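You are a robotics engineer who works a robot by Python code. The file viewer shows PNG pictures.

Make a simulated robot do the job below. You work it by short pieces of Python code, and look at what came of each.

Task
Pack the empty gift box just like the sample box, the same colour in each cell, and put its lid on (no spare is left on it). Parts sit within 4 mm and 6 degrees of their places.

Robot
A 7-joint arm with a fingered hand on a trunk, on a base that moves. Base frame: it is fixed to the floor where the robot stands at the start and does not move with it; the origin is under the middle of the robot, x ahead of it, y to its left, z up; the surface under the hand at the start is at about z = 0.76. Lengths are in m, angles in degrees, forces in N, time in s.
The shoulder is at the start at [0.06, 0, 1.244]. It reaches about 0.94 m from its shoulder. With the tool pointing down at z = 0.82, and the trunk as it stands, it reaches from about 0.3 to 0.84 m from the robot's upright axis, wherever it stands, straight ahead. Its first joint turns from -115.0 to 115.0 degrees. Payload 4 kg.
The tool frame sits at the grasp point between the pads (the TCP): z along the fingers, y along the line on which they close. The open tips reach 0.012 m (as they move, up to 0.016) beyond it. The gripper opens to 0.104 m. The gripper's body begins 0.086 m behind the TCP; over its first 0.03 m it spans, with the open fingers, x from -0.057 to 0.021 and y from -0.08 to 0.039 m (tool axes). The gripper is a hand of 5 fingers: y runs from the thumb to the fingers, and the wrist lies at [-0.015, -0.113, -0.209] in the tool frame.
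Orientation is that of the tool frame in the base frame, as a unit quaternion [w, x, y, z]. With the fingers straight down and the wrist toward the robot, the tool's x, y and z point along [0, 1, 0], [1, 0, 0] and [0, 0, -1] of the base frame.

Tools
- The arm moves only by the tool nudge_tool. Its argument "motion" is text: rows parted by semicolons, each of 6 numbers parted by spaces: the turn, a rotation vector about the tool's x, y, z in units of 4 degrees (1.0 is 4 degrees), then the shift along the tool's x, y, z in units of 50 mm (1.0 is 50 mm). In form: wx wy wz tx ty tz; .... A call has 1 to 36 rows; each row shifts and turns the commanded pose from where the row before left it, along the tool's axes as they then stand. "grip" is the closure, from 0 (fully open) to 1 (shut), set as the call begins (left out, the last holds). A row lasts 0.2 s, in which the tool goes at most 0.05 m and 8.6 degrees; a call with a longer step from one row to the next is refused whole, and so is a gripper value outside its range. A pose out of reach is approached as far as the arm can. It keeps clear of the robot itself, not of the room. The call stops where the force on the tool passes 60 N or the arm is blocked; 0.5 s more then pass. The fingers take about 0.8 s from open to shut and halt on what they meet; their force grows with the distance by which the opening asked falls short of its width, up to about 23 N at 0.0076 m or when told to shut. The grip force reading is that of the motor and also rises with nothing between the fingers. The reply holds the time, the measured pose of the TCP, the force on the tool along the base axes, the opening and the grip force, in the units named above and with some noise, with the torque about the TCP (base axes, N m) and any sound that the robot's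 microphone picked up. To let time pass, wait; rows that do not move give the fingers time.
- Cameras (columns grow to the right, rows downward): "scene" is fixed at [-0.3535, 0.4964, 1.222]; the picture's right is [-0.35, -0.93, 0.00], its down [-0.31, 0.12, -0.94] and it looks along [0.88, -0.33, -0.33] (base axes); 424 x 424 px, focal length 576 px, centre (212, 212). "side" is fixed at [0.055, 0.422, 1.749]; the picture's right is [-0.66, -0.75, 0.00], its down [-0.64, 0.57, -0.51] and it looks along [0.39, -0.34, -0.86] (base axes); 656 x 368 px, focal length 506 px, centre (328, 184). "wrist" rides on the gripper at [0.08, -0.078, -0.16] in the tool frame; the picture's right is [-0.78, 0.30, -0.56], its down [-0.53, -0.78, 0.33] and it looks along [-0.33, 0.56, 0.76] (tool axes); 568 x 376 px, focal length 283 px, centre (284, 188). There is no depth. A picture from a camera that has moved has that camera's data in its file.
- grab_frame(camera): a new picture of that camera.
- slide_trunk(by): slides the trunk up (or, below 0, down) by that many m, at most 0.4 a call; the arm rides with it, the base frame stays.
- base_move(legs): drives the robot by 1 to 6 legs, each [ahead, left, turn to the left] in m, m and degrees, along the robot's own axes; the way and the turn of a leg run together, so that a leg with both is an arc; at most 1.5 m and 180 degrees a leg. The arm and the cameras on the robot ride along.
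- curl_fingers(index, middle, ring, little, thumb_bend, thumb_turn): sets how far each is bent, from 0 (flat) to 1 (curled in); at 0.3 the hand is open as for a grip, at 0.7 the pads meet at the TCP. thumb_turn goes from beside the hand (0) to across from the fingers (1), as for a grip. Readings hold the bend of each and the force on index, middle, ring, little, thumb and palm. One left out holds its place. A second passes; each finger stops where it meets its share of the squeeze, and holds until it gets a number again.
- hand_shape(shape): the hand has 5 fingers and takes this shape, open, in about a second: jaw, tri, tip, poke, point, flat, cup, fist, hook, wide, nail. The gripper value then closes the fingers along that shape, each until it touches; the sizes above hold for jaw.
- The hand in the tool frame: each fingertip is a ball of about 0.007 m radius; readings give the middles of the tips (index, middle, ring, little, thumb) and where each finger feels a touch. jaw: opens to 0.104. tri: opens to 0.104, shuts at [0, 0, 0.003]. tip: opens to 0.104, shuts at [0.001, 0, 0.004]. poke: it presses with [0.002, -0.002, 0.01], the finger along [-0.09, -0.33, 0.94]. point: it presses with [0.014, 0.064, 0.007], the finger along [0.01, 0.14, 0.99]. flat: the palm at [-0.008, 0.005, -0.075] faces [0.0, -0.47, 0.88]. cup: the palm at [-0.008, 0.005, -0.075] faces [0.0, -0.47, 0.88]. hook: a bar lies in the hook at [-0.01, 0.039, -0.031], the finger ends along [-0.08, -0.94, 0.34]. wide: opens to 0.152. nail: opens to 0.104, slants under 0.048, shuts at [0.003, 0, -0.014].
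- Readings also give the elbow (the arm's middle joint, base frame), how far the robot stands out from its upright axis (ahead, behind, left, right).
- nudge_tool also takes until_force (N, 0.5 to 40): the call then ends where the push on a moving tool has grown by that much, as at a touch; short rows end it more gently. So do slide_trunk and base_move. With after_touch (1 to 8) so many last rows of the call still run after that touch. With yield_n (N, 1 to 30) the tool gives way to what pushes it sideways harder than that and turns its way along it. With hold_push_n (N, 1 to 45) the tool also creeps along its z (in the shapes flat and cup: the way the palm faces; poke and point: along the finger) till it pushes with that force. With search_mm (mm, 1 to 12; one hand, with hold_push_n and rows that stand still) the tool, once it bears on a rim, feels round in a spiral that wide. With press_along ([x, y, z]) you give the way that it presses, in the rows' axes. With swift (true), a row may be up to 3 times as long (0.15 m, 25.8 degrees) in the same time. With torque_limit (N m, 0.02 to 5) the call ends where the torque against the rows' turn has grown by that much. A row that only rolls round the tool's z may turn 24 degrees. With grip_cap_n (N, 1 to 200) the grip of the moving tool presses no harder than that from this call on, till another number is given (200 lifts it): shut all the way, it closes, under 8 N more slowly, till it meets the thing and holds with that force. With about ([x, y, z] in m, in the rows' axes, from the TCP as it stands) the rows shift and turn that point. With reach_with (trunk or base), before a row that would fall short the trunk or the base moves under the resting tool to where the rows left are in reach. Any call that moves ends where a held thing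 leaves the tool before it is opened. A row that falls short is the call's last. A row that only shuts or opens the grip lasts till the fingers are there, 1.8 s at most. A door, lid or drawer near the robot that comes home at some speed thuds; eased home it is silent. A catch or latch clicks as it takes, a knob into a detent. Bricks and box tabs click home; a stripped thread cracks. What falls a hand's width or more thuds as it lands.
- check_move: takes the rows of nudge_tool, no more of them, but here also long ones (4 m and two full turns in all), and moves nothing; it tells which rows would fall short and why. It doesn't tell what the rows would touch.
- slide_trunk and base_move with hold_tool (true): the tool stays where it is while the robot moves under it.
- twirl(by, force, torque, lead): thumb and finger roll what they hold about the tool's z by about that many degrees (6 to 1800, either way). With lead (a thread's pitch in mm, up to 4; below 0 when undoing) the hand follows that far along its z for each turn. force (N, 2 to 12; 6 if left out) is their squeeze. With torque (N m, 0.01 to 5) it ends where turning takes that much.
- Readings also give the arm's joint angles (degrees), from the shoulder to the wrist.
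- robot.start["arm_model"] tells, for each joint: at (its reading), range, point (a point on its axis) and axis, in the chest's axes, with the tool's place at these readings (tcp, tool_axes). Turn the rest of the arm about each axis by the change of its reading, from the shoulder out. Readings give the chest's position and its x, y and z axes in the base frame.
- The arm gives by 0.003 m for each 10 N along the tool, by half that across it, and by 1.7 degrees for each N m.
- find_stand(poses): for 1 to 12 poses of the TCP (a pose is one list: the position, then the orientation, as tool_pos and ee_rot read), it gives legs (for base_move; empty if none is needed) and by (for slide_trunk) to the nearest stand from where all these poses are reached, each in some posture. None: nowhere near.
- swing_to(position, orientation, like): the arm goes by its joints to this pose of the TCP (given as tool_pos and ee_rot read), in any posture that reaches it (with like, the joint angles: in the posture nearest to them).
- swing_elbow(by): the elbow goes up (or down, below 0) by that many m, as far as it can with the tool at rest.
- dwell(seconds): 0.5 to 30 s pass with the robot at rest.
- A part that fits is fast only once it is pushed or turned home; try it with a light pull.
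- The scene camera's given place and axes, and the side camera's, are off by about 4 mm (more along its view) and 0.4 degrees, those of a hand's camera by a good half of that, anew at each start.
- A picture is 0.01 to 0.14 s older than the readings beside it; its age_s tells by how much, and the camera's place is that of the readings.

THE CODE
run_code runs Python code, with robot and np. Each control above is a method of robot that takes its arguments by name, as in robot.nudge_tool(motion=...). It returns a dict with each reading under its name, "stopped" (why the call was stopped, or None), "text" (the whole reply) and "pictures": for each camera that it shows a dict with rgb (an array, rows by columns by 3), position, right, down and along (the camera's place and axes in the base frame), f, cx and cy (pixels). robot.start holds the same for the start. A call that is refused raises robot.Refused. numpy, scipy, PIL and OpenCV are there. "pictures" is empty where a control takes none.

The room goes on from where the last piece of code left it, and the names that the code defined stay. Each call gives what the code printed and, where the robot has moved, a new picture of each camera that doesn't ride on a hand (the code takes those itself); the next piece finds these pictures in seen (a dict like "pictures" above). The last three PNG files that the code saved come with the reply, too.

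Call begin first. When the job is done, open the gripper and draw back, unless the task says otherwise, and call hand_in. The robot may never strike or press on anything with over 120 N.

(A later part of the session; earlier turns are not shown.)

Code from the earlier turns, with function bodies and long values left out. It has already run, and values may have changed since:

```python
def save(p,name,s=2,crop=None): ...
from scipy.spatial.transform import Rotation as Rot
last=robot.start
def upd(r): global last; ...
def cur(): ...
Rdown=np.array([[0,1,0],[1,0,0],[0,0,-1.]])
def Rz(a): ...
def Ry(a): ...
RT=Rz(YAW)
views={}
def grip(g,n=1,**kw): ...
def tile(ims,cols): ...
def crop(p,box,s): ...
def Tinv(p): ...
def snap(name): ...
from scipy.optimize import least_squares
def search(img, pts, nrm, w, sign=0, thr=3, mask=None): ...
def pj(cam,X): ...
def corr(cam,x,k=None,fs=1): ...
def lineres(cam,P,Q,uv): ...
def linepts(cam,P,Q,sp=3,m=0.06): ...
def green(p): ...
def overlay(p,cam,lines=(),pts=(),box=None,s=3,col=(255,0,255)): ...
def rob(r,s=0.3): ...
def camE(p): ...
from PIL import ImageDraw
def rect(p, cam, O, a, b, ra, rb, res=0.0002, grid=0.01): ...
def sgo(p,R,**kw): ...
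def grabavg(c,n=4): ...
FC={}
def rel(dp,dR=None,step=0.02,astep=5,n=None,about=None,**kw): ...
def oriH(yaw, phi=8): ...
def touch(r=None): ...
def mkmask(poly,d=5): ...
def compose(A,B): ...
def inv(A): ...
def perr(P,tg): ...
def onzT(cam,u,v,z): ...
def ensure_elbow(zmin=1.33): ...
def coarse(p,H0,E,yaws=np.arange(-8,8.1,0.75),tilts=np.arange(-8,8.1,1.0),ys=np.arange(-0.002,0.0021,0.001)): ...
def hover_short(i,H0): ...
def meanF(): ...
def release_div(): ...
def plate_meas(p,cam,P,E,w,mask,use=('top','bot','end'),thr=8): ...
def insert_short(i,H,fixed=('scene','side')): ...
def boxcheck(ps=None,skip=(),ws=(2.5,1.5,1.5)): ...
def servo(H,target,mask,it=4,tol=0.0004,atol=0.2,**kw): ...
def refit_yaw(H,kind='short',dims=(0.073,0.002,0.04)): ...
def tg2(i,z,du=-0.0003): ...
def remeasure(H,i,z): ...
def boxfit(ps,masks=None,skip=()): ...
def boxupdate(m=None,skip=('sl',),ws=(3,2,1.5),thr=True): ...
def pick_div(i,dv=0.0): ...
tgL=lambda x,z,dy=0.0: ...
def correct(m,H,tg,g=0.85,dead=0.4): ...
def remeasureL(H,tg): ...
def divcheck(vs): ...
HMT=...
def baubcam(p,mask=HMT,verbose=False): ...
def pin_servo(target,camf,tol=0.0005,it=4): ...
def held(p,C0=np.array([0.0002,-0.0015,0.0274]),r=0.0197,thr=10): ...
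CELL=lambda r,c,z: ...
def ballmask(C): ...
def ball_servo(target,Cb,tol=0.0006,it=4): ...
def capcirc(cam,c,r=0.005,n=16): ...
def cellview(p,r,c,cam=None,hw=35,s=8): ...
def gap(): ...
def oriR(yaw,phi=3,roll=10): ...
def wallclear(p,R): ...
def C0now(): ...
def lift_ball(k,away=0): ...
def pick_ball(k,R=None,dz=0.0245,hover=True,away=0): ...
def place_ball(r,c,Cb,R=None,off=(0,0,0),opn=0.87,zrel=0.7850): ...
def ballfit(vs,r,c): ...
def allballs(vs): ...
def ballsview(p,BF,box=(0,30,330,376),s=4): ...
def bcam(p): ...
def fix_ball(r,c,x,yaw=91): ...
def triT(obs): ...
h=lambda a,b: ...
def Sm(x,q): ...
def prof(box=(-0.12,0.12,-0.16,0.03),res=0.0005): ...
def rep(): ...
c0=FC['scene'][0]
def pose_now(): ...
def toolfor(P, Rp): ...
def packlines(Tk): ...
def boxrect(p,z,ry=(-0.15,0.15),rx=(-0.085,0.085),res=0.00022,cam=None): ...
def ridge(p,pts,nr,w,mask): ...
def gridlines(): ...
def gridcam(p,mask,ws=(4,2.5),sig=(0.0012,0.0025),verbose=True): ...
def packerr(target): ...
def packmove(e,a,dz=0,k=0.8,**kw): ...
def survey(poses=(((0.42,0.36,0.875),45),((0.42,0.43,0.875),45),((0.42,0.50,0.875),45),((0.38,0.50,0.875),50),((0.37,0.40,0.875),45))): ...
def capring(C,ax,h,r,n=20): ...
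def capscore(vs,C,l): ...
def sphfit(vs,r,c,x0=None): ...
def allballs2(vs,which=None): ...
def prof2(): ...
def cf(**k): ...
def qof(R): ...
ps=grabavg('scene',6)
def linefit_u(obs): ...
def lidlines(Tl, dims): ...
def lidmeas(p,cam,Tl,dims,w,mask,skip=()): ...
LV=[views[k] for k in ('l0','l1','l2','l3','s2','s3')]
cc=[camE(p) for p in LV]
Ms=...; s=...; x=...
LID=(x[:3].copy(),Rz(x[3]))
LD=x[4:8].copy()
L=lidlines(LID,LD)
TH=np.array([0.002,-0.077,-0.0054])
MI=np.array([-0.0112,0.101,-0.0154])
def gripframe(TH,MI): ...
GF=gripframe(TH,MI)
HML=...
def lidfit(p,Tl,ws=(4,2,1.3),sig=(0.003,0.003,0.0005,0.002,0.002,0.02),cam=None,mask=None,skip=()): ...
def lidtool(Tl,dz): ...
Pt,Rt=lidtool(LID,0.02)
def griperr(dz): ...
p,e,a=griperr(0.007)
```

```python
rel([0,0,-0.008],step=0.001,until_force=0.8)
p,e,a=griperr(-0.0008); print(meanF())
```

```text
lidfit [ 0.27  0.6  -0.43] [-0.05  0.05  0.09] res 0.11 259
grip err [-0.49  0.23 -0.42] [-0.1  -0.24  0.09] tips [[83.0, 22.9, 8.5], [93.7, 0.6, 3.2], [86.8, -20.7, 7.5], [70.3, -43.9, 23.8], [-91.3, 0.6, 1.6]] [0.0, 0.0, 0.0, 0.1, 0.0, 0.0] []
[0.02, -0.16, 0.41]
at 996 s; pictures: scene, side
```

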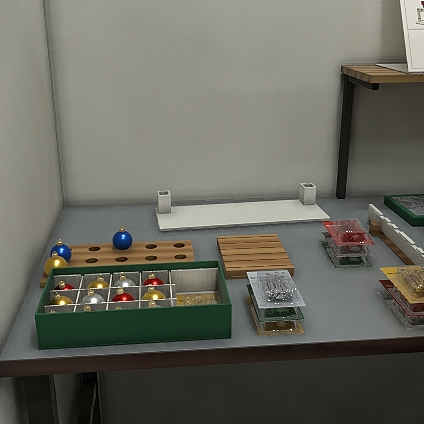

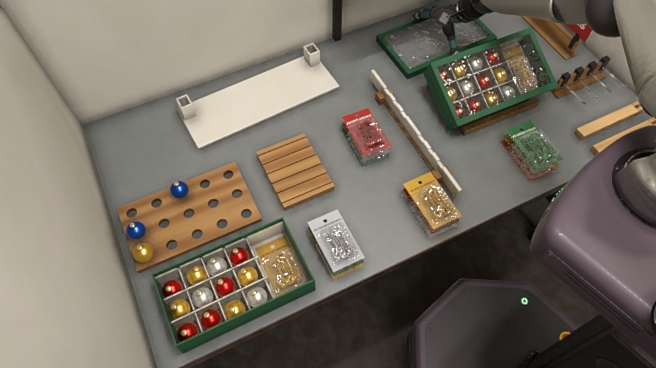

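```python
rep()
rel([0.001,0,-0.0015],step=0.0005,until_force=0.8)
p,e,a=griperr(-0.0008); print(meanF()); rep()
grip_cap=upd(robot.nudge_tool(motion='0 0 0 0 0 0',grip_cap_n=6)); rep()
for i in range(3):
    cf(middle=0.3); print(last['finger forces'],touch(),last['wrist_force'])
p,e,a=griperr(-0.0008)
```

```text
fingers [0.01, 0.0, 0.0, 0.0, 0.07, 1.0] [[0.0117, 0.0963, -0.0245], [-0.0113, 0.1056, -0.0197], [-0.0321, 0.0969, -0.0236], [-0.0539, 0.0779, -0.039], [0.0026, -0.0786, -0.0085]] 0.1604
  lidfit [2.28 0.75 0.17] [-0.   -0.01  0.07] res 0.10 256
grip err [-1.7  -0.61 -1.44] [-0.16 -0.22  0.13] tips [[81.7, 22.2, 7.4], [92.5, -0.1, 2.1], [85.6, -21.5, 6.5], [69.1, -44.6, 22.8], [-92.6, -0.3, 0.6]] [0.0, 0.0, 0.0, 0.0, 0.1, 0.0] []
[0.23, 0.26, 0.22]
fingers [0.01, 0.0, 0.0, 0.0, 0.0, 0.96] [[0.0117, 0.0963, -0.0245], [-0.0113, 0.1056, -0.0197], [-0.0321, 0.0969, -0.0236], [-0.0539, 0.0779, -0.039], [0.0026, -0.0786, -0.0085]] 0.1611
fingers [0.01, 0.0, 0.0, 0.0, 0.0, 0.96] [[0.0117, 0.0963, -0.0245], [-0.0113, 0.1056, -0.0197], [-0.0321, 0.0969, -0.0236], [-0.0539, 0.0779, -0.039], [0.0026, -0.0786, -0.0085]] 0.161
{'middle': 0.3}
fingers [0.0, 0.04, 0.0, 0.0, 0.03, 0.95] [[0.0117, 0.0963, -0.0245], [-0.0108, 0.1011, -0.0134], [-0.0321, 0.0969, -0.0236], [-0.0539, 0.0779, -0.039], [0.0028, -0.0779, -0.0079]] 0.1603
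[0.1, 2.5, 0.0, 0.0, 2.7, 0.0] ['touch: [-, [-0.0104, 0.0908, -0.0171], -, -, [0.0019, -0.0682, -0.0091]]'] [0.1, -0.3, 2.1]
{'middle': 0.3}
fingers [0.0, 0.05, 0.0, 0.0, 0.04, 0.97] [[0.0117, 0.0963, -0.0245], [-0.0114, 0.0998, -0.013], [-0.0321, 0.0969, -0.0236], [-0.0539, 0.0779, -0.039], [0.0056, -0.0807, -0.0089]] 0.1621
[0.1, 1.7, 0.0, 0.1, 0.9, 0.0] ['touch: [-, [-0.0107, 0.0906, -0.0171], -, -, [0.0051, -0.0703, -0.0094]]'] [0.8, -1.1, 1.7]
{'middle': 0.3}
fingers [0.0, 0.06, 0.0, 0.0, 0.0, 0.98] [[0.0117, 0.0963, -0.0245], [-0.0123, 0.0979, -0.0113], [-0.0321, 0.0969, -0.0236], [-0.0539, 0.0779, -0.039], [0.0024, -0.0815, -0.0103]] 0.163
[0.1, 1.8, 0.1, 0.0, 0.6, 0.1] ['touch: [-, [-0.0108, 0.0879, -0.017], -, -, [0.0028, -0.0721, -0.0087]]'] [-0.1, 0.2, 2.4]
  lidfit [-2.8  -0.08 -0.11] [-0.03  0.03 -0.18] res 0.12 271
grip err [ 3.4  -0.5  -1.24] [-0.06 -0.31  0.36] tips [[86.7, 22.4, 7.8], [89.6, -1.4, -5.5], [90.8, -21.2, 6.8], [74.4, -44.4, 23.1], [-90.3, -1.1, 2.6]] [0.1, 1.7, 0.1, 0.0, 0.7, 0.1] ['touch: [-, [-0.0113, 0.0883, -0.0167], -, -, [0.0033, -0.0717, -0.0091]]']
at 1002 s; pictures: scene, side
```

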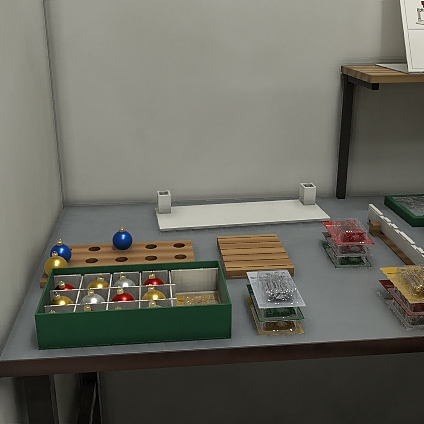

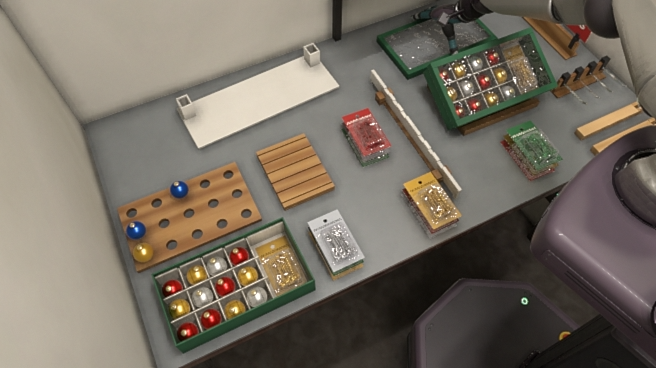

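```python
def st(): print('  ff',last['finger forces'],touch(),'F',meanF() or last['wrist_force'],'tips',np.array(last['fingertips'])[[1,4]].round(4).tolist())
upd(robot.curl_fingers(middle=0.3,thumb_bend=0.3)); st()
upd(robot.dwell(seconds=1)); st()
FREE=(0.004,0.004,0.004,0.03,0.03,0.03)
def lidpose(Tl=None,ws=(5,2.5,1.3),sig=FREE):
    p,Tp=pose_now(); T0=Tl if Tl is not None else compose(Tp,LT); Tl=lidfit(p,T0,ws,sig); return p,Tp,Tl
p,Tp,Tl=lidpose(LID,sig=(0.004,0.004,0.0005,0.002,0.002,0.03)); LT=compose(inv(Tp),Tl); LT0=LT; print(Tl[0],LT[0])
for dz in (0.0015,0.002,0.002):
    rel([0,0,dz],step=0.0007); upd(robot.dwell(seconds=0.6)); st()
    p,Tp,Tl=lidpose(); print('  lid',Tl[0].round(4))
```

```text
ff [0.0, 3.5, 0.1, 0.0, 4.1, 0.0] ['touch: [-, [-0.0105, 0.0893, -0.0165], -, -, [0.0014, -0.0716, -0.0077]]'] F [-0.37, 0.68, 2.94] tips [[-0.0108, 0.0977, -0.0108], [0.0023, -0.0791, -0.0083]]
  ff [0.0, 3.4, 0.0, 0.0, 4.1, 0.1] ['touch: [-, [-0.011, 0.089, -0.0174], -, -, [0.002, -0.0709, -0.0084]]'] F [-0.18, 0.14, 3.5] tips [[-0.0123, 0.0967, -0.0114], [0.0023, -0.0791, -0.0083]]
  lidfit [-2.27 -0.53 -0.2 ] [-0.03  0.02 -0.16] res 0.11 269
[ 0.7615 -0.3053  0.7805] [-0.0042  0.0092 -0.0117]
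  ff [0.0, 3.1, 0.0, 0.0, 3.2, 0.0] ['touch: [-, [-0.0112, 0.0893, -0.0155], -, -, [0.0016, -0.0709, -0.0082]]'] F [-0.11, 0.71, 1.78] tips [[-0.0123, 0.0967, -0.0114], [0.0023, -0.0791, -0.0083]]
  lidfit [-0.7   0.8  -0.58] [-0.54 -0.59 -0.42] res 0.15 257
  lid [ 0.7611 -0.3036  0.7807]
  ff [0.0, 2.4, 0.0, 0.0, 2.4, 0.1] ['touch: [-, [-0.011, 0.0874, -0.0153], -, -, [0.002, -0.0707, -0.006]]'] F [0.42, 0.28, 1.33] tips [[-0.0123, 0.0967, -0.0114], [0.0023, -0.0791, -0.0083]]
  lidfit [-1.28  0.6  -0.9 ] [-0.53  0.   -0.49] res 0.21 254
  lid [ 0.7605 -0.3045  0.7819]
  ff [0.1, 1.5, 0.1, 0.0, 1.4, 0.0] ['touch: [-, [-0.0113, 0.0876, -0.0138], -, -, [0.0014, -0.0729, -0.0032]]'] F [0.39, -0.15, 0.09] tips [[-0.0113, 0.0945, -0.0101], [0.002, -0.0775, -0.0071]]
  lidfit [  2.67   5.44 -11.69] [-1.98 -3.67 -1.55] res 0.25 268
  lid [ 0.7631 -0.299   0.7728]
at 1010 s; pictures: scene, side
```

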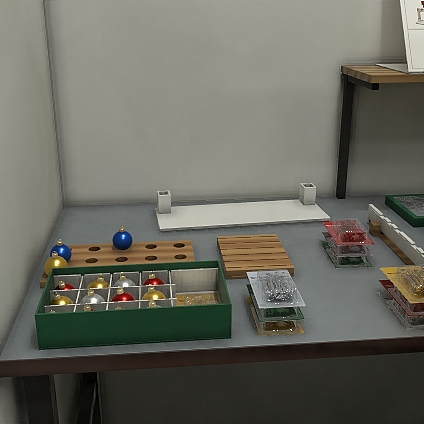

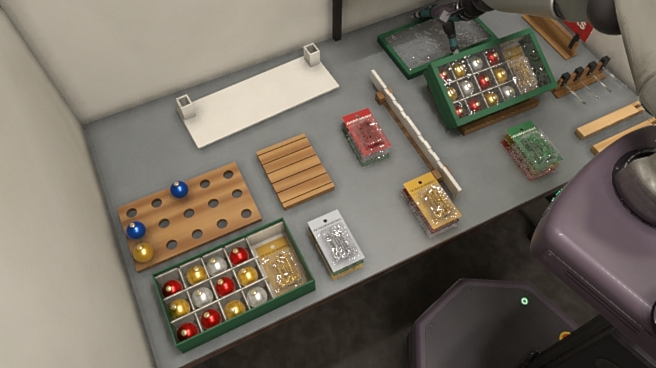

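```python
p,Tp,Tl=lidpose(LID,sig=(0.004,0.004,0.0005,0.002,0.002,0.03))
L=lidlines(Tl,LD)
overlay(p,p['cam'],[v[:2] for v in L.values()],pts=np.concatenate([uv for k,uv in p['lm']]),box=(0,0,400,376),s=3).save('a.png')
sc=grabavg('scene',6); sd=grabavg('side',6)
tile([overlay(sc,FC['scene'],[v[:2] for v in L.values()],box=(370,180,424,240),s=10),crop(ps,(370,180,424,240),10),crop(sc,(370,180,424,240),10)],3).save('b.png')
overlay(sd,FC['side'],[v[:2] for v in L.values()],box=(360,0,520,100),s=8).save('c.png')
upd(robot.dwell(seconds=2)); st()
```

```text
lidfit [-4.2  -0.04 -0.02] [ 0.02 -0.01  0.07] res 0.10 206
  ff [0.1, 1.5, 0.0, 0.0, 1.5, 0.0] ['touch: [-, [-0.0104, 0.0859, -0.0147], -, -, [0.001, -0.0732, -0.0034]]'] F [0.21, 0.05, 0.41] tips [[-0.0113, 0.0945, -0.0101], [0.002, -0.0775, -0.0071]]
at 1012 s; pictures: scene, side, a.png, b.png, c.png
```

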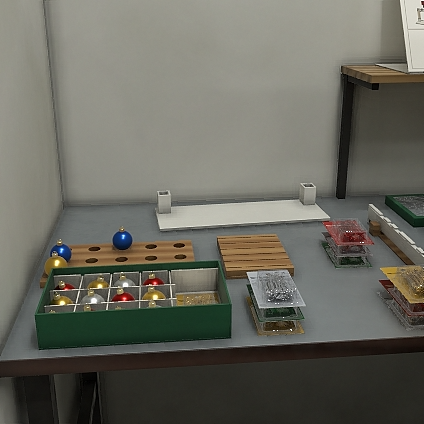

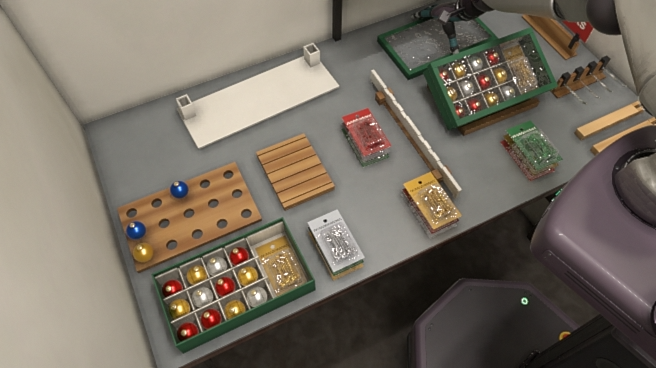

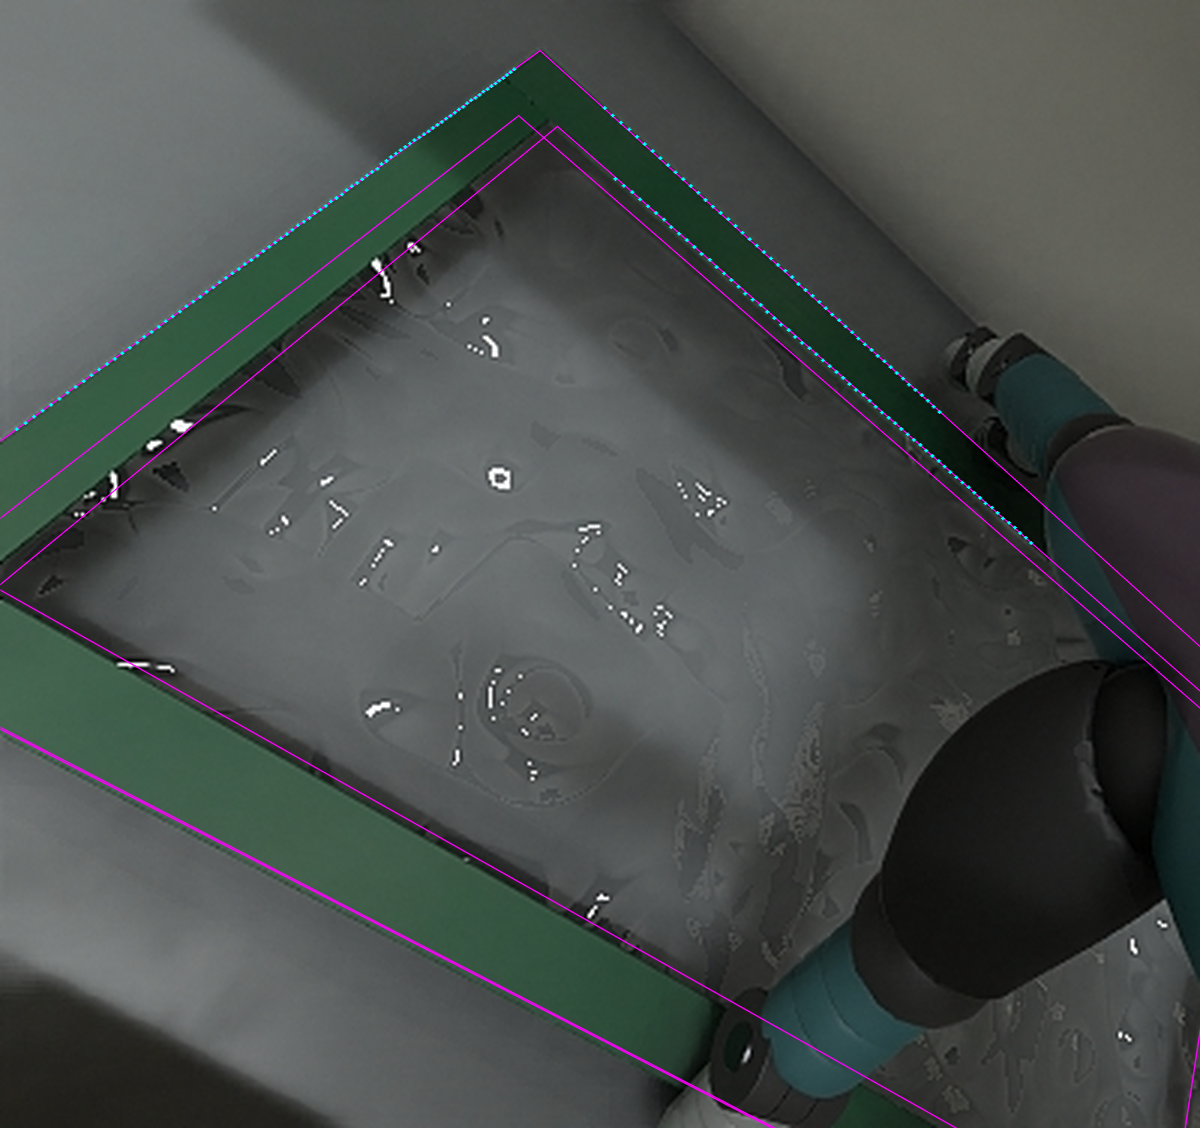

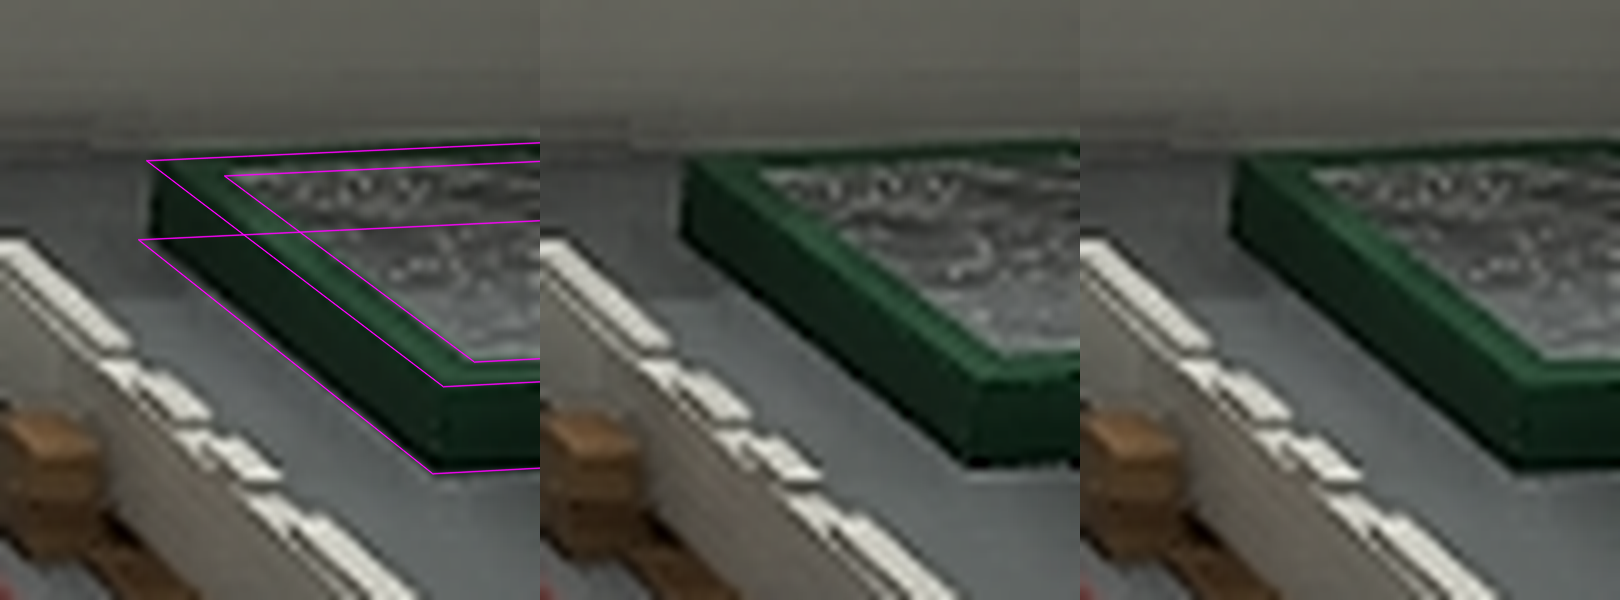

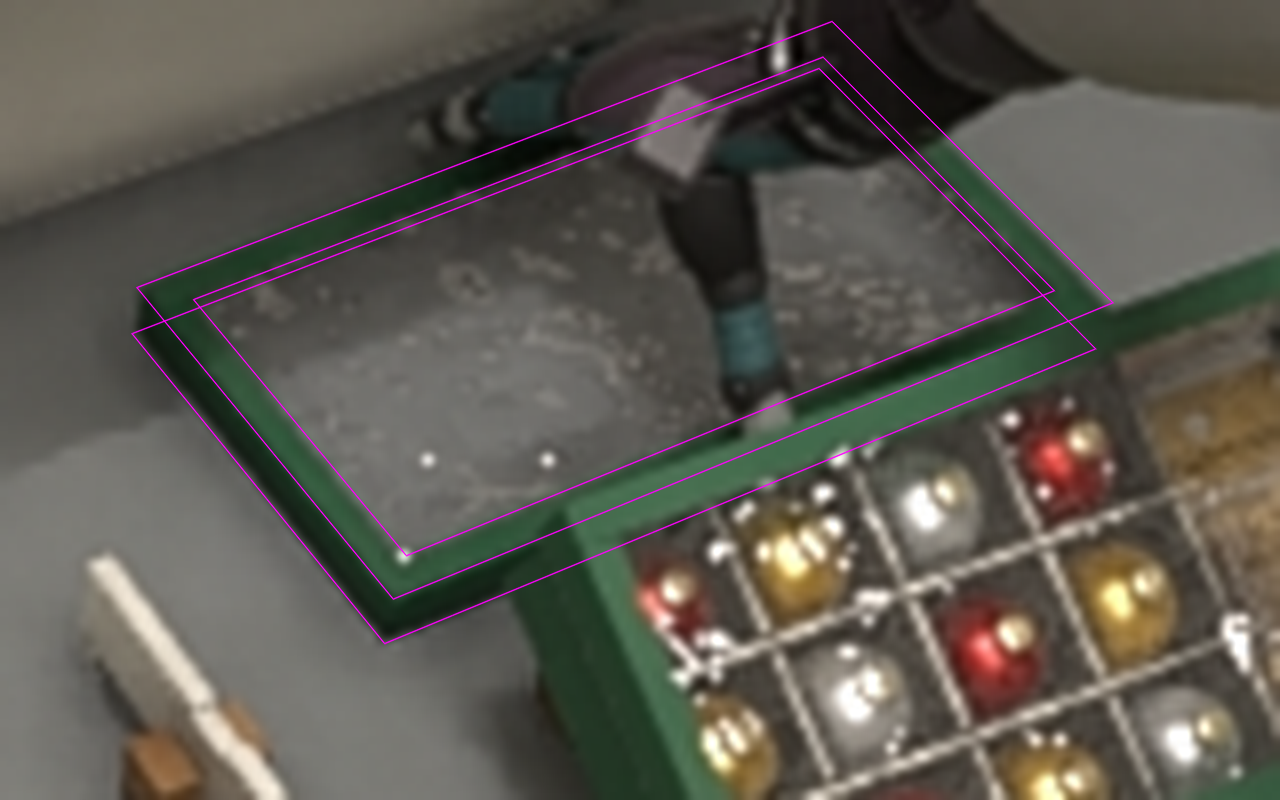

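```python
rel([0,0,-0.003],step=0.001,until_force=1.0)
upd(robot.curl_fingers(middle=0,thumb_bend=0)); upd(robot.curl_fingers(middle=0,thumb_bend=0)); st()
rel([0,0,0.02],step=0.005); print('baseline',upd(robot.dwell(seconds=1.5))['mean force'])
def lidlines(Tl,dims):
    hx,hy,H,fw,fv=dims; W=lambda x,y,z:Tl[0]+Tl[1]@np.array([x,y,z]); R=Tl[1]; L={}
    for s in (1,-1):
        L['tu',s]=(W(s*hx,-hy,0),W(s*hx,hy,0),R@[s,0,0]); L['tv',s]=(W(-hx,s*hy,0),W(hx,s*hy,0),R@[0,s,0])
        L['bu',s]=(W(s*hx,-hy,-H),W(s*hx,hy,-H),R@[s,0,0]); L['bv',s]=(W(-hx,s*hy,-H),W(hx,s*hy,-H),R@[0,s,0])
        L['wu',s]=(W(s*(hx-fw),-hy+fv,0),W(s*(hx-fw),hy-fv,0),R@[s,0,0]); L['wv',s]=(W(-hx+fw,s*(hy-fv),0),W(hx-fw,s*(hy-fv),0),R@[0,s,0])
    return L
LV=[views[k] for k in ('l0','l1','l2','l3','l4','s2','s3')]; mk=[HMT]*4+[HML]+[HMT]*2
x=np.r_[LID[0],2.0,LD[:4],0.012,np.zeros(6*len(LV))]; cc=[camE(p) for p in LV]
for w in (4,2.5,1.5):
    Ms=[lidmeas(p,corr(cc[k],x[9+6*k:15+6*k]),(x[:3],Rz(x[3])),x[4:9],w,mk[k]) for k,p in enumerate(LV)]
    def f(x):
        L=lidlines((x[:3],Rz(x[3])),x[4:9]); out=[[(x[2]-x[6]-0.7600)/0.0003]]
        for k in range(len(LV)):
            d=x[9+6*k:15+6*k]; cam=corr(cc[k],d)
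            out+=[rob(lineres(cam,L[j][0],L[j][1],uv))/2.5 for j,uv in Ms[k]]+[d[:3]/0.0007,d[3:]/0.0012]
        return np.concatenate(out)
    s=least_squares(f,x,x_scale='jac'); x=s.x
print(x[:9],np.median(np.abs(s.fun))*2.5); LD=x[4:9].copy(); LID=(x[:3].copy(),Rz(x[3]))
FLAT=(0.005,0.005,0.0005,0.002,0.002,0.03)
p,Tp,LID=lidpose(LID,ws=(9,5,2.5,1.3),sig=FLAT); print(LID[0])
for tb in (0.1,0.14,0.17): cf(thumb_bend=tb)
```

```text
STOPPED stopped in row 3: the force on the tool changed by as much as was asked; the commanded pose now lies on the row's line, as far along as the tool got
  ff [0.0, 0.0, 0.1, 0.1, 0.6, 0.0] ['touch: [-, -, -, -, [-0.0022, -0.0719, -0.0036]]'] F [-0.05, -0.39, -0.01] tips [[-0.0105, 0.1059, -0.0183], [-0.0023, -0.0782, -0.0075]]
baseline [0.02, -0.1, -0.13]
[ 0.7639 -0.3044  0.7808  2.0245  0.0805  0.1436  0.0206  0.0141  0.0124] 0.12978353769688272
  lidfit [ 5.41 -1.36  0.36] [-0.01 -0.02  0.05] res 0.12 360
[ 0.7693 -0.3056  0.7811]
{'thumb_bend': 0.1}
fingers [0.0, 0.0, 0.0, 0.0, 0.19, 0.99] [[0.0117, 0.0963, -0.0245], [-0.0105, 0.1059, -0.0183], [-0.0321, 0.0969, -0.0236], [-0.0539, 0.0779, -0.039], [-0.0034, -0.0708, -0.0036]] 0.1545
{'thumb_bend': 0.14}
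fingers [0.0, 0.0, 0.0, 0.0, 0.2, 0.99] [[0.0117, 0.0963, -0.0245], [-0.0105, 0.1059, -0.0183], [-0.0321, 0.0969, -0.0236], [-0.0539, 0.0779, -0.039], [-0.0033, -0.072, -0.0054]] 0.155
{'thumb_bend': 0.17}
fingers [0.0, 0.0, 0.0, 0.0, 0.26, 0.99] [[0.0117, 0.0963, -0.0245], [-0.0105, 0.1059, -0.0183], [-0.0321, 0.0969, -0.0236], [-0.0539, 0.0779, -0.039], [-0.0003, -0.0704, -0.0033]] 0.1536
at 1022 s; pictures: scene, side
```

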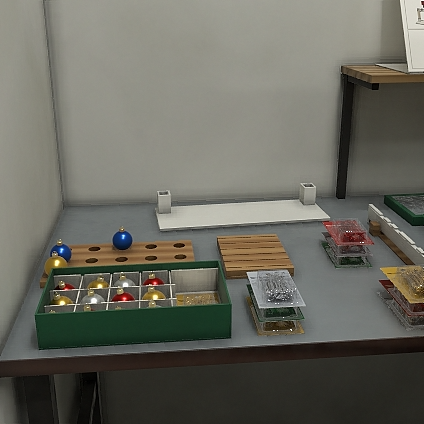

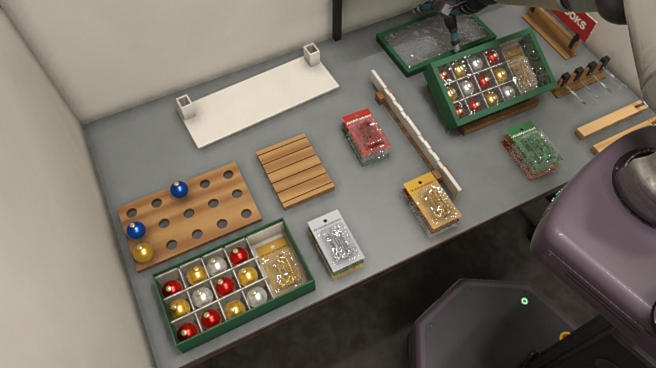

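```python
sgo((0.735,-0.30,0.83),oriH(2,0),step=0.02); sgo((0.725,0.12,0.84),oriH(2,0),step=0.035); sgo((0.55,0.18,0.92),oriH(20,0))
P=np.array([0.48,0.22,0.93]); d=P+[0,0,0.03]-c0; d/=np.linalg.norm(d)
yaw=np.degrees(np.arctan2(d[1],d[0])); ph=np.degrees(np.arcsin(d[2]))
RPRO=RT@Rz(yaw)@Ry(-ph)@Rz(90)@Rdown
sgo(P,RPRO); print(last['joint angles'],last['elbow'])
def proft(label):
    ps=grabavg('scene',5); p0,R0=cur(); Rt=RT.T@R0
    im=rect(ps,FC['scene'],Tinv(p0),-Rt[:,1],-Rt[:,2],(0.025,0.10),(-0.015,0.075),res=0.00025,grid=0.01)
    t=last['fingertips'][4]; ImageDraw.Draw(im).text((120,30),label+'\n%.1f %.1f %.1f'%tuple(np.array(t)*1000),fill=(255,255,255)); print(label,last['bend'],t); return im
ims=[proft('now')]
upd(robot.hand_shape(shape='wide')); grip(0,3,grip_cap_n=200); ims.append(proft('wide0'))
for g in (0.04,0.07,0.10,0.13,0.17):
    grip(g,4); ims.append(proft('wide %.2f'%g))
upd(robot.hand_shape(shape='jaw')); grip(0,3); ims.append(proft('jaw0'))
for b in (0.2,0.15,0.1,0.05,0.0,0.0,0.1):
    upd(robot.curl_fingers(thumb_bend=b)); ims.append(proft('curl %.2f'%b))
tile(ims,5).save('a.png')
```

```text
[25.6, 90.6, 70.9, 78.3, -55.0, 40.0, -26.1] [0.3301, -0.3126, 1.2396]
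now [0.0, 0.0, 0.0, 0.0, 0.27, 1.0] [-0.0036, -0.0702, -0.003]
wide0 [0.14, 0.16, 0.13, 0.02, 0.0, 1.0] [0.0004, -0.0828, -0.0153]
wide 0.04 [0.17, 0.18, 0.15, 0.03, 0.0, 1.0] [-0.0004, -0.0813, -0.0123]
wide 0.07 [0.19, 0.19, 0.17, 0.07, 0.0, 1.0] [-0.0008, -0.0779, -0.0101]
wide 0.10 [0.2, 0.21, 0.19, 0.08, 0.0, 1.0] [0.0003, -0.0759, -0.0083]
wide 0.13 [0.23, 0.22, 0.2, 0.12, 0.0, 1.0] [0.0001, -0.073, -0.0072]
wide 0.17 [0.24, 0.24, 0.23, 0.18, 0.0, 1.0] [0.0004, -0.0701, -0.0046]
jaw0 [0.3, 0.3, 0.3, 0.32, 0.36, 0.97] [0.0002, -0.0599, 0.0012]
curl 0.20 [0.3, 0.3, 0.3, 0.31, 0.25, 0.97] [-0.0009, -0.0675, -0.0018]
curl 0.15 [0.3, 0.3, 0.3, 0.31, 0.11, 0.97] [0.0, -0.0715, -0.0027]
curl 0.10 [0.3, 0.3, 0.3, 0.31, 0.16, 0.97] [-0.0017, -0.0729, -0.0038]
curl 0.05 [0.3, 0.3, 0.3, 0.31, 0.16, 0.97] [-0.0019, -0.0739, -0.0046]
curl 0.00 [0.3, 0.3, 0.3, 0.31, 0.0, 0.99] [-0.0007, -0.0775, -0.0064]
curl 0.00 [0.3, 0.3, 0.3, 0.31, 0.0, 0.99] [-0.0014, -0.0786, -0.0059]
curl 0.10 [0.3, 0.3, 0.3, 0.31, 0.0, 0.98] [-0.0013, -0.0748, -0.0054]
at 1049 s; pictures: scene, side, a.png
```

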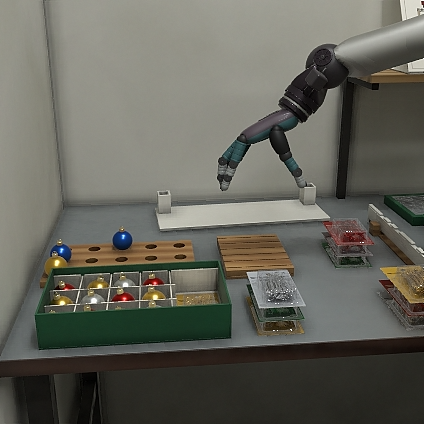

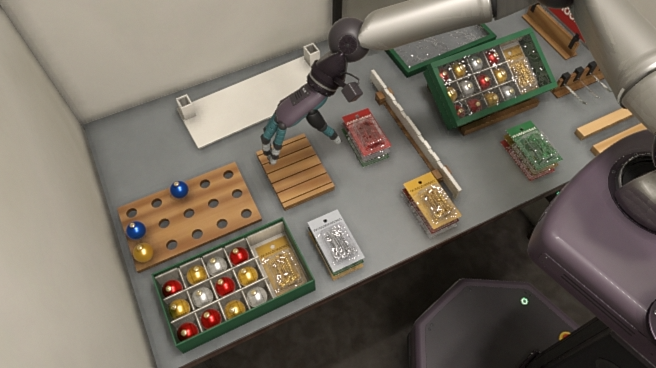

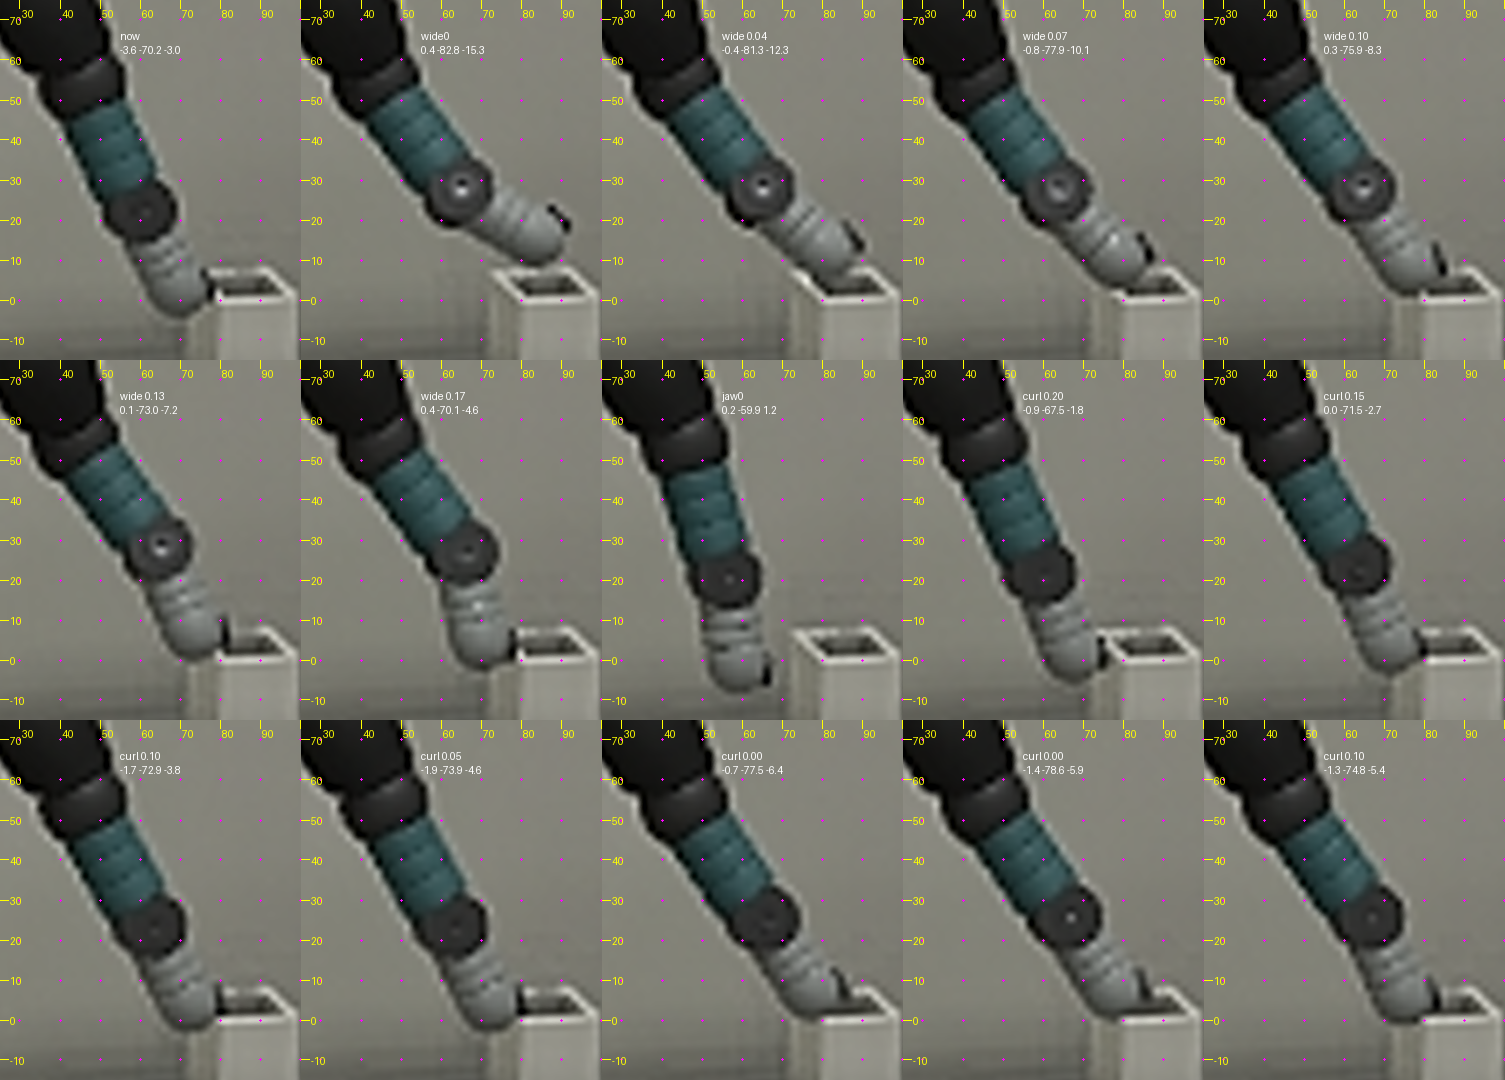

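```python
sgo(P+[0,0.0,0.02],RPRO)
def profm(label):
    ps=grabavg('scene',5); p0,R0=cur(); Rt=RT.T@R0
    im=rect(ps,FC['scene'],Tinv(p0)+Rt[:,0]*-0.011,-Rt[:,1],-Rt[:,2],(-0.122,-0.047),(-0.01,0.08),res=0.00025,grid=0.01)
    t=last['fingertips'][1]; ImageDraw.Draw(im).text((30,30),label+'\n%.1f %.1f %.1f'%tuple(np.array(t)*1000),fill=(255,255,255)); print(label,last['bend'],np.array(last['fingertips'])[[0,1,2,4]].tolist()); return im
upd(robot.hand_shape(shape='wide')); grip(0.12,4); ims=[profm('wide .12')]
upd(robot.curl_fingers(index=0.45,middle=0,ring=0.45)); ims.append(profm('m0'))
upd(robot.curl_fingers(middle=0)); ims.append(profm('m0'))
for b in (0.015,0.03,0.045,0.06,0.09):
    upd(robot.curl_fingers(middle=b)); ims.append(profm('m%.3f'%b))
upd(robot.hand_shape(shape='cup')); grip(0,3); ims.append(profm('cup0'))
for g in (0.1,0.2,0.3): grip(g,4); ims.append(profm('cup%.1f'%g))
upd(robot.hand_shape(shape='hook')); grip(0,3); ims.append(profm('hook'))
upd(robot.curl_fingers(index=0,middle=0,ring=0)); ims.append(profm('hook>0'))
upd(robot.curl_fingers(index=0,middle=0,ring=0)); ims.append(profm('hook>0'))
tile(ims,5).save('a.png')
```

```text
wide .12 [0.22, 0.22, 0.2, 0.12, 0.0, 1.0] [[0.0061, 0.0728, -0.007], [-0.011, 0.0745, -0.0045], [-0.0265, 0.0753, -0.0087], [0.0002, -0.0739, -0.0067]]
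m0 [0.45, 0.08, 0.45, 0.12, 0.0, 1.0] [[0.0058, 0.04, 0.0029], [-0.0106, 0.0944, -0.0112], [-0.0273, 0.0401, 0.0002], [0.0002, -0.0739, -0.0067]]
m0 [0.45, 0.0, 0.45, 0.12, 0.0, 1.0] [[0.0065, 0.0399, 0.0037], [-0.0116, 0.1054, -0.0191], [-0.0273, 0.0401, 0.0002], [0.0002, -0.0739, -0.0067]]
m0.015 [0.45, 0.0, 0.45, 0.12, 0.0, 1.0] [[0.0065, 0.0399, 0.0037], [-0.0104, 0.1068, -0.0204], [-0.0273, 0.0401, 0.0002], [0.0002, -0.0739, -0.0067]]
m0.030 [0.45, 0.0, 0.45, 0.12, 0.0, 1.0] [[0.0065, 0.0399, 0.0037], [-0.0108, 0.1054, -0.0186], [-0.0273, 0.0401, 0.0002], [0.0002, -0.0739, -0.0067]]
m0.045 [0.45, 0.0, 0.45, 0.12, 0.0, 1.0] [[0.0065, 0.0399, 0.0037], [-0.0111, 0.1037, -0.0175], [-0.0273, 0.0401, 0.0002], [0.0002, -0.0739, -0.0067]]
m0.060 [0.45, 0.01, 0.45, 0.12, 0.0, 1.0] [[0.0065, 0.0399, 0.0037], [-0.011, 0.1037, -0.017], [-0.0273, 0.0401, 0.0002], [0.0002, -0.0739, -0.0067]]
m0.090 [0.45, 0.02, 0.45, 0.12, 0.0, 1.0] [[0.0065, 0.0399, 0.0037], [-0.011, 0.1021, -0.014], [-0.0273, 0.0401, 0.0002], [0.0002, -0.0739, -0.0067]]
cup0 [0.0, 0.0, 0.0, 0.0, 0.33, 0.25] [[0.0203, 0.0994, -0.0281], [-0.0085, 0.109, -0.0225], [-0.0385, 0.0985, -0.0258], [0.054, 0.0408, -0.0337]]
cup0.1 [0.0, 0.0, 0.0, 0.0, 0.76, 0.25] [[0.0189, 0.0967, -0.0249], [-0.0091, 0.1067, -0.0204], [-0.0372, 0.0958, -0.0226], [0.0536, 0.0403, -0.0347]]
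cup0.2 [0.01, 0.01, 0.01, 0.02, 0.76, 0.25] [[0.0191, 0.094, -0.0218], [-0.0089, 0.104, -0.016], [-0.037, 0.0949, -0.021], [0.0536, 0.0403, -0.0347]]
cup0.3 [0.05, 0.04, 0.04, 0.06, 0.74, 0.24] [[0.0192, 0.0914, -0.0187], [-0.0083, 0.1001, -0.0132], [-0.037, 0.0914, -0.0178], [0.0544, 0.0406, -0.0358]]
hook [0.59, 0.52, 0.58, 0.67, 0.76, 0.13] [[0.0074, 0.0326, -0.0162], [-0.0099, 0.0372, -0.0105], [-0.0283, 0.0316, -0.0155], [0.0502, 0.048, -0.0424]]
hook>0 [0.33, 0.25, 0.29, 0.68, 0.77, 0.19] [[0.0088, 0.0612, -0.0119], [-0.0117, 0.0694, -0.0071], [-0.0299, 0.0621, -0.0122], [0.0502, 0.048, -0.0424]]
hook>0 [0.16, 0.12, 0.14, 0.67, 0.76, 0.21] [[0.0098, 0.08, -0.0146], [-0.0114, 0.0887, -0.0096], [-0.0329, 0.0826, -0.014], [0.0502, 0.048, -0.0424]]
at 1070 s; pictures: scene, side, a.png
```

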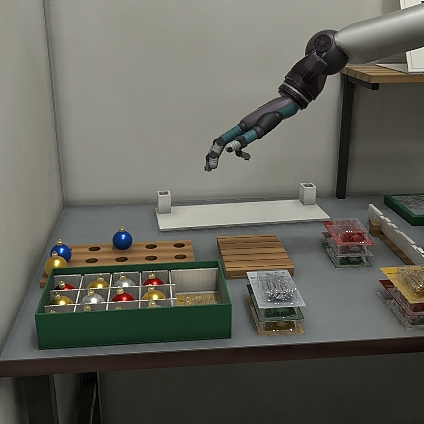

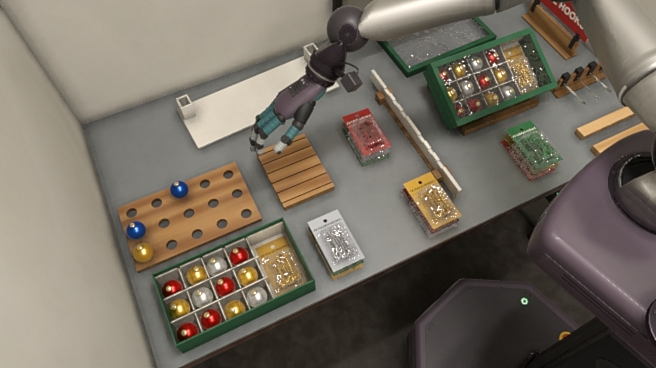

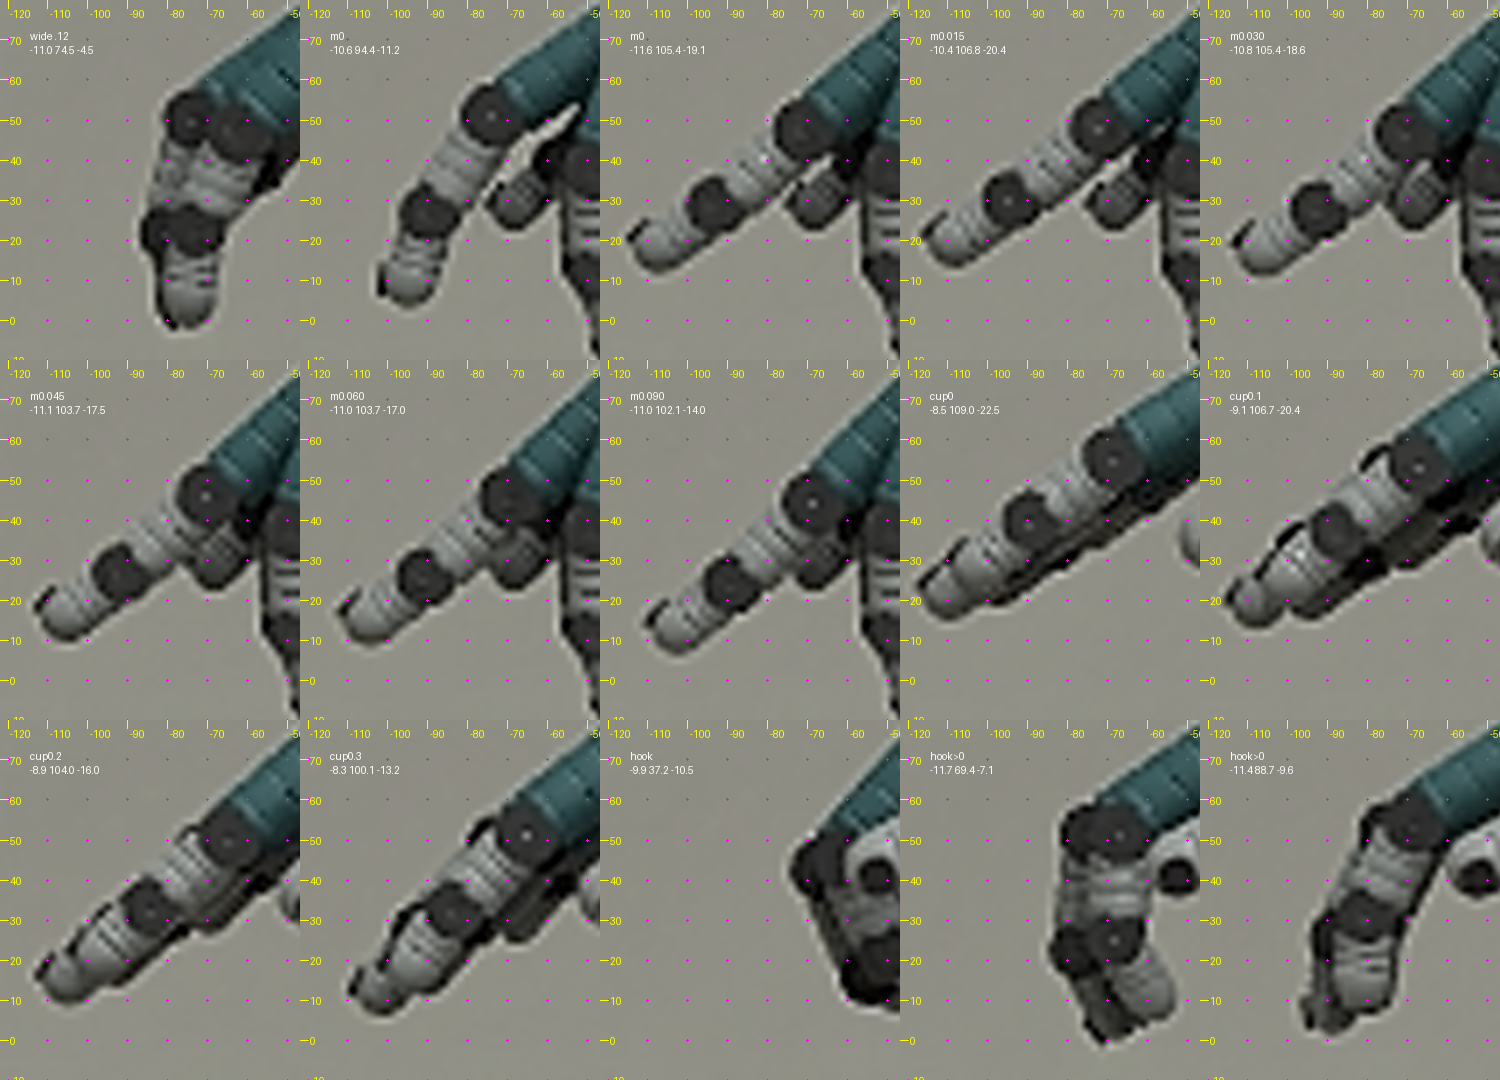

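```python
upd(robot.hand_shape(shape='tip')); grip(0.95,4,grip_cap_n=200); rep()
sgo((0.45,0.14,0.90),oriH(30,0)); sgo((0.42,0.105,0.85),oriH(0,0)); sgo((0.42,0.105,0.78),oriH(0,0),step=0.02); print(last['joint angles'],last['elbow'])
F0=np.array(upd(robot.dwell(seconds=1.5))['mean force']); print(F0)
rel([0,0,-0.015],step=0.001,until_force=4)
def Ft(s=0.5): return (RT.T@(np.array(upd(robot.dwell(seconds=s))['mean force'])-F0)).round(2)
print(Ft(),touch(),last['finger forces'])
for i in range(6):
    rel([0.003,0,-0.0002],step=0.001); f=Ft(); print(f,'ratio %.2f'%(np.hypot(f[0],f[1])/f[2]),last['finger forces'],np.array(last['fingertips'])[[0,4]].tolist())
for s_ in (2,5,10):
    f=Ft(s_); print(s_,f,'ratio %.2f'%(np.hypot(f[0],f[1])/f[2]))
rel([0,0,0.06],step=0.01)
```

```text
tip [0.68, 0.93, 0.95, 0.96, 0.68, 1.0] [[0.001, 0.009, 0.0037], [-0.0087, -0.0038, -0.0464], [-0.0248, -0.0069, -0.0548], [-0.0364, -0.0072, -0.0622], [0.0005, -0.0109, 0.0035]] 0.0052
[-53.8, 79.7, -25.7, 104.4, 26.7, -20.0, 41.6] [0.2176, 0.1153, 1.306]
[-0.05  0.23  0.08]
STOPPED stopped in row 10: the force on the tool changed by as much as was asked; the commanded pose now lies on the row's line, as far along as the tool got
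[ 0.14 -0.25 -0.04] [] [0.0, 0.0, 0.0, 0.0, 0.0, 0.0]
[-0.86 -0.09  2.41] ratio 0.36 [3.2, 0.0, 0.0, 0.1, 0.0, 0.0] [[0.0015, 0.0084, 0.0044], [0.0005, -0.0109, 0.0035]]
[-0.91 -0.19  2.65] ratio 0.35 [3.2, 0.0, 0.0, 0.0, 0.1, 0.0] [[0.0013, 0.0102, 0.0036], [0.0005, -0.0109, 0.0035]]
[-1.44 -0.23  3.93] ratio 0.37 [3.3, 0.0, 0.0, 0.1, 0.1, 0.0] [[0.001, 0.0097, 0.0039], [-0.0007, -0.0105, 0.0032]]
[-1.61  0.01  5.12] ratio 0.31 [4.8, 0.1, 0.1, 0.1, 0.5, 0.0] [[0.0012, 0.0087, 0.004], [-0.0003, -0.0097, 0.003]]
[-1.03 -0.38  5.21] ratio 0.21 [4.5, 0.0, 0.0, 0.0, 0.6, 0.0] [[0.0008, 0.0101, 0.004], [-0.0003, -0.0097, 0.003]]
[-1.33 -0.1   5.04] ratio 0.26 [5.0, 0.1, 0.0, 0.0, 0.1, 0.0] [[0.0014, 0.0093, 0.0046], [-0.0002, -0.0109, 0.003]]
2 [-1.4  -0.16  5.07] ratio 0.28
5 [-1.31 -0.22  4.68] ratio 0.28
10 [-0.24 -0.38  4.61] ratio 0.10
at 1112 s; pictures: scene, side
```

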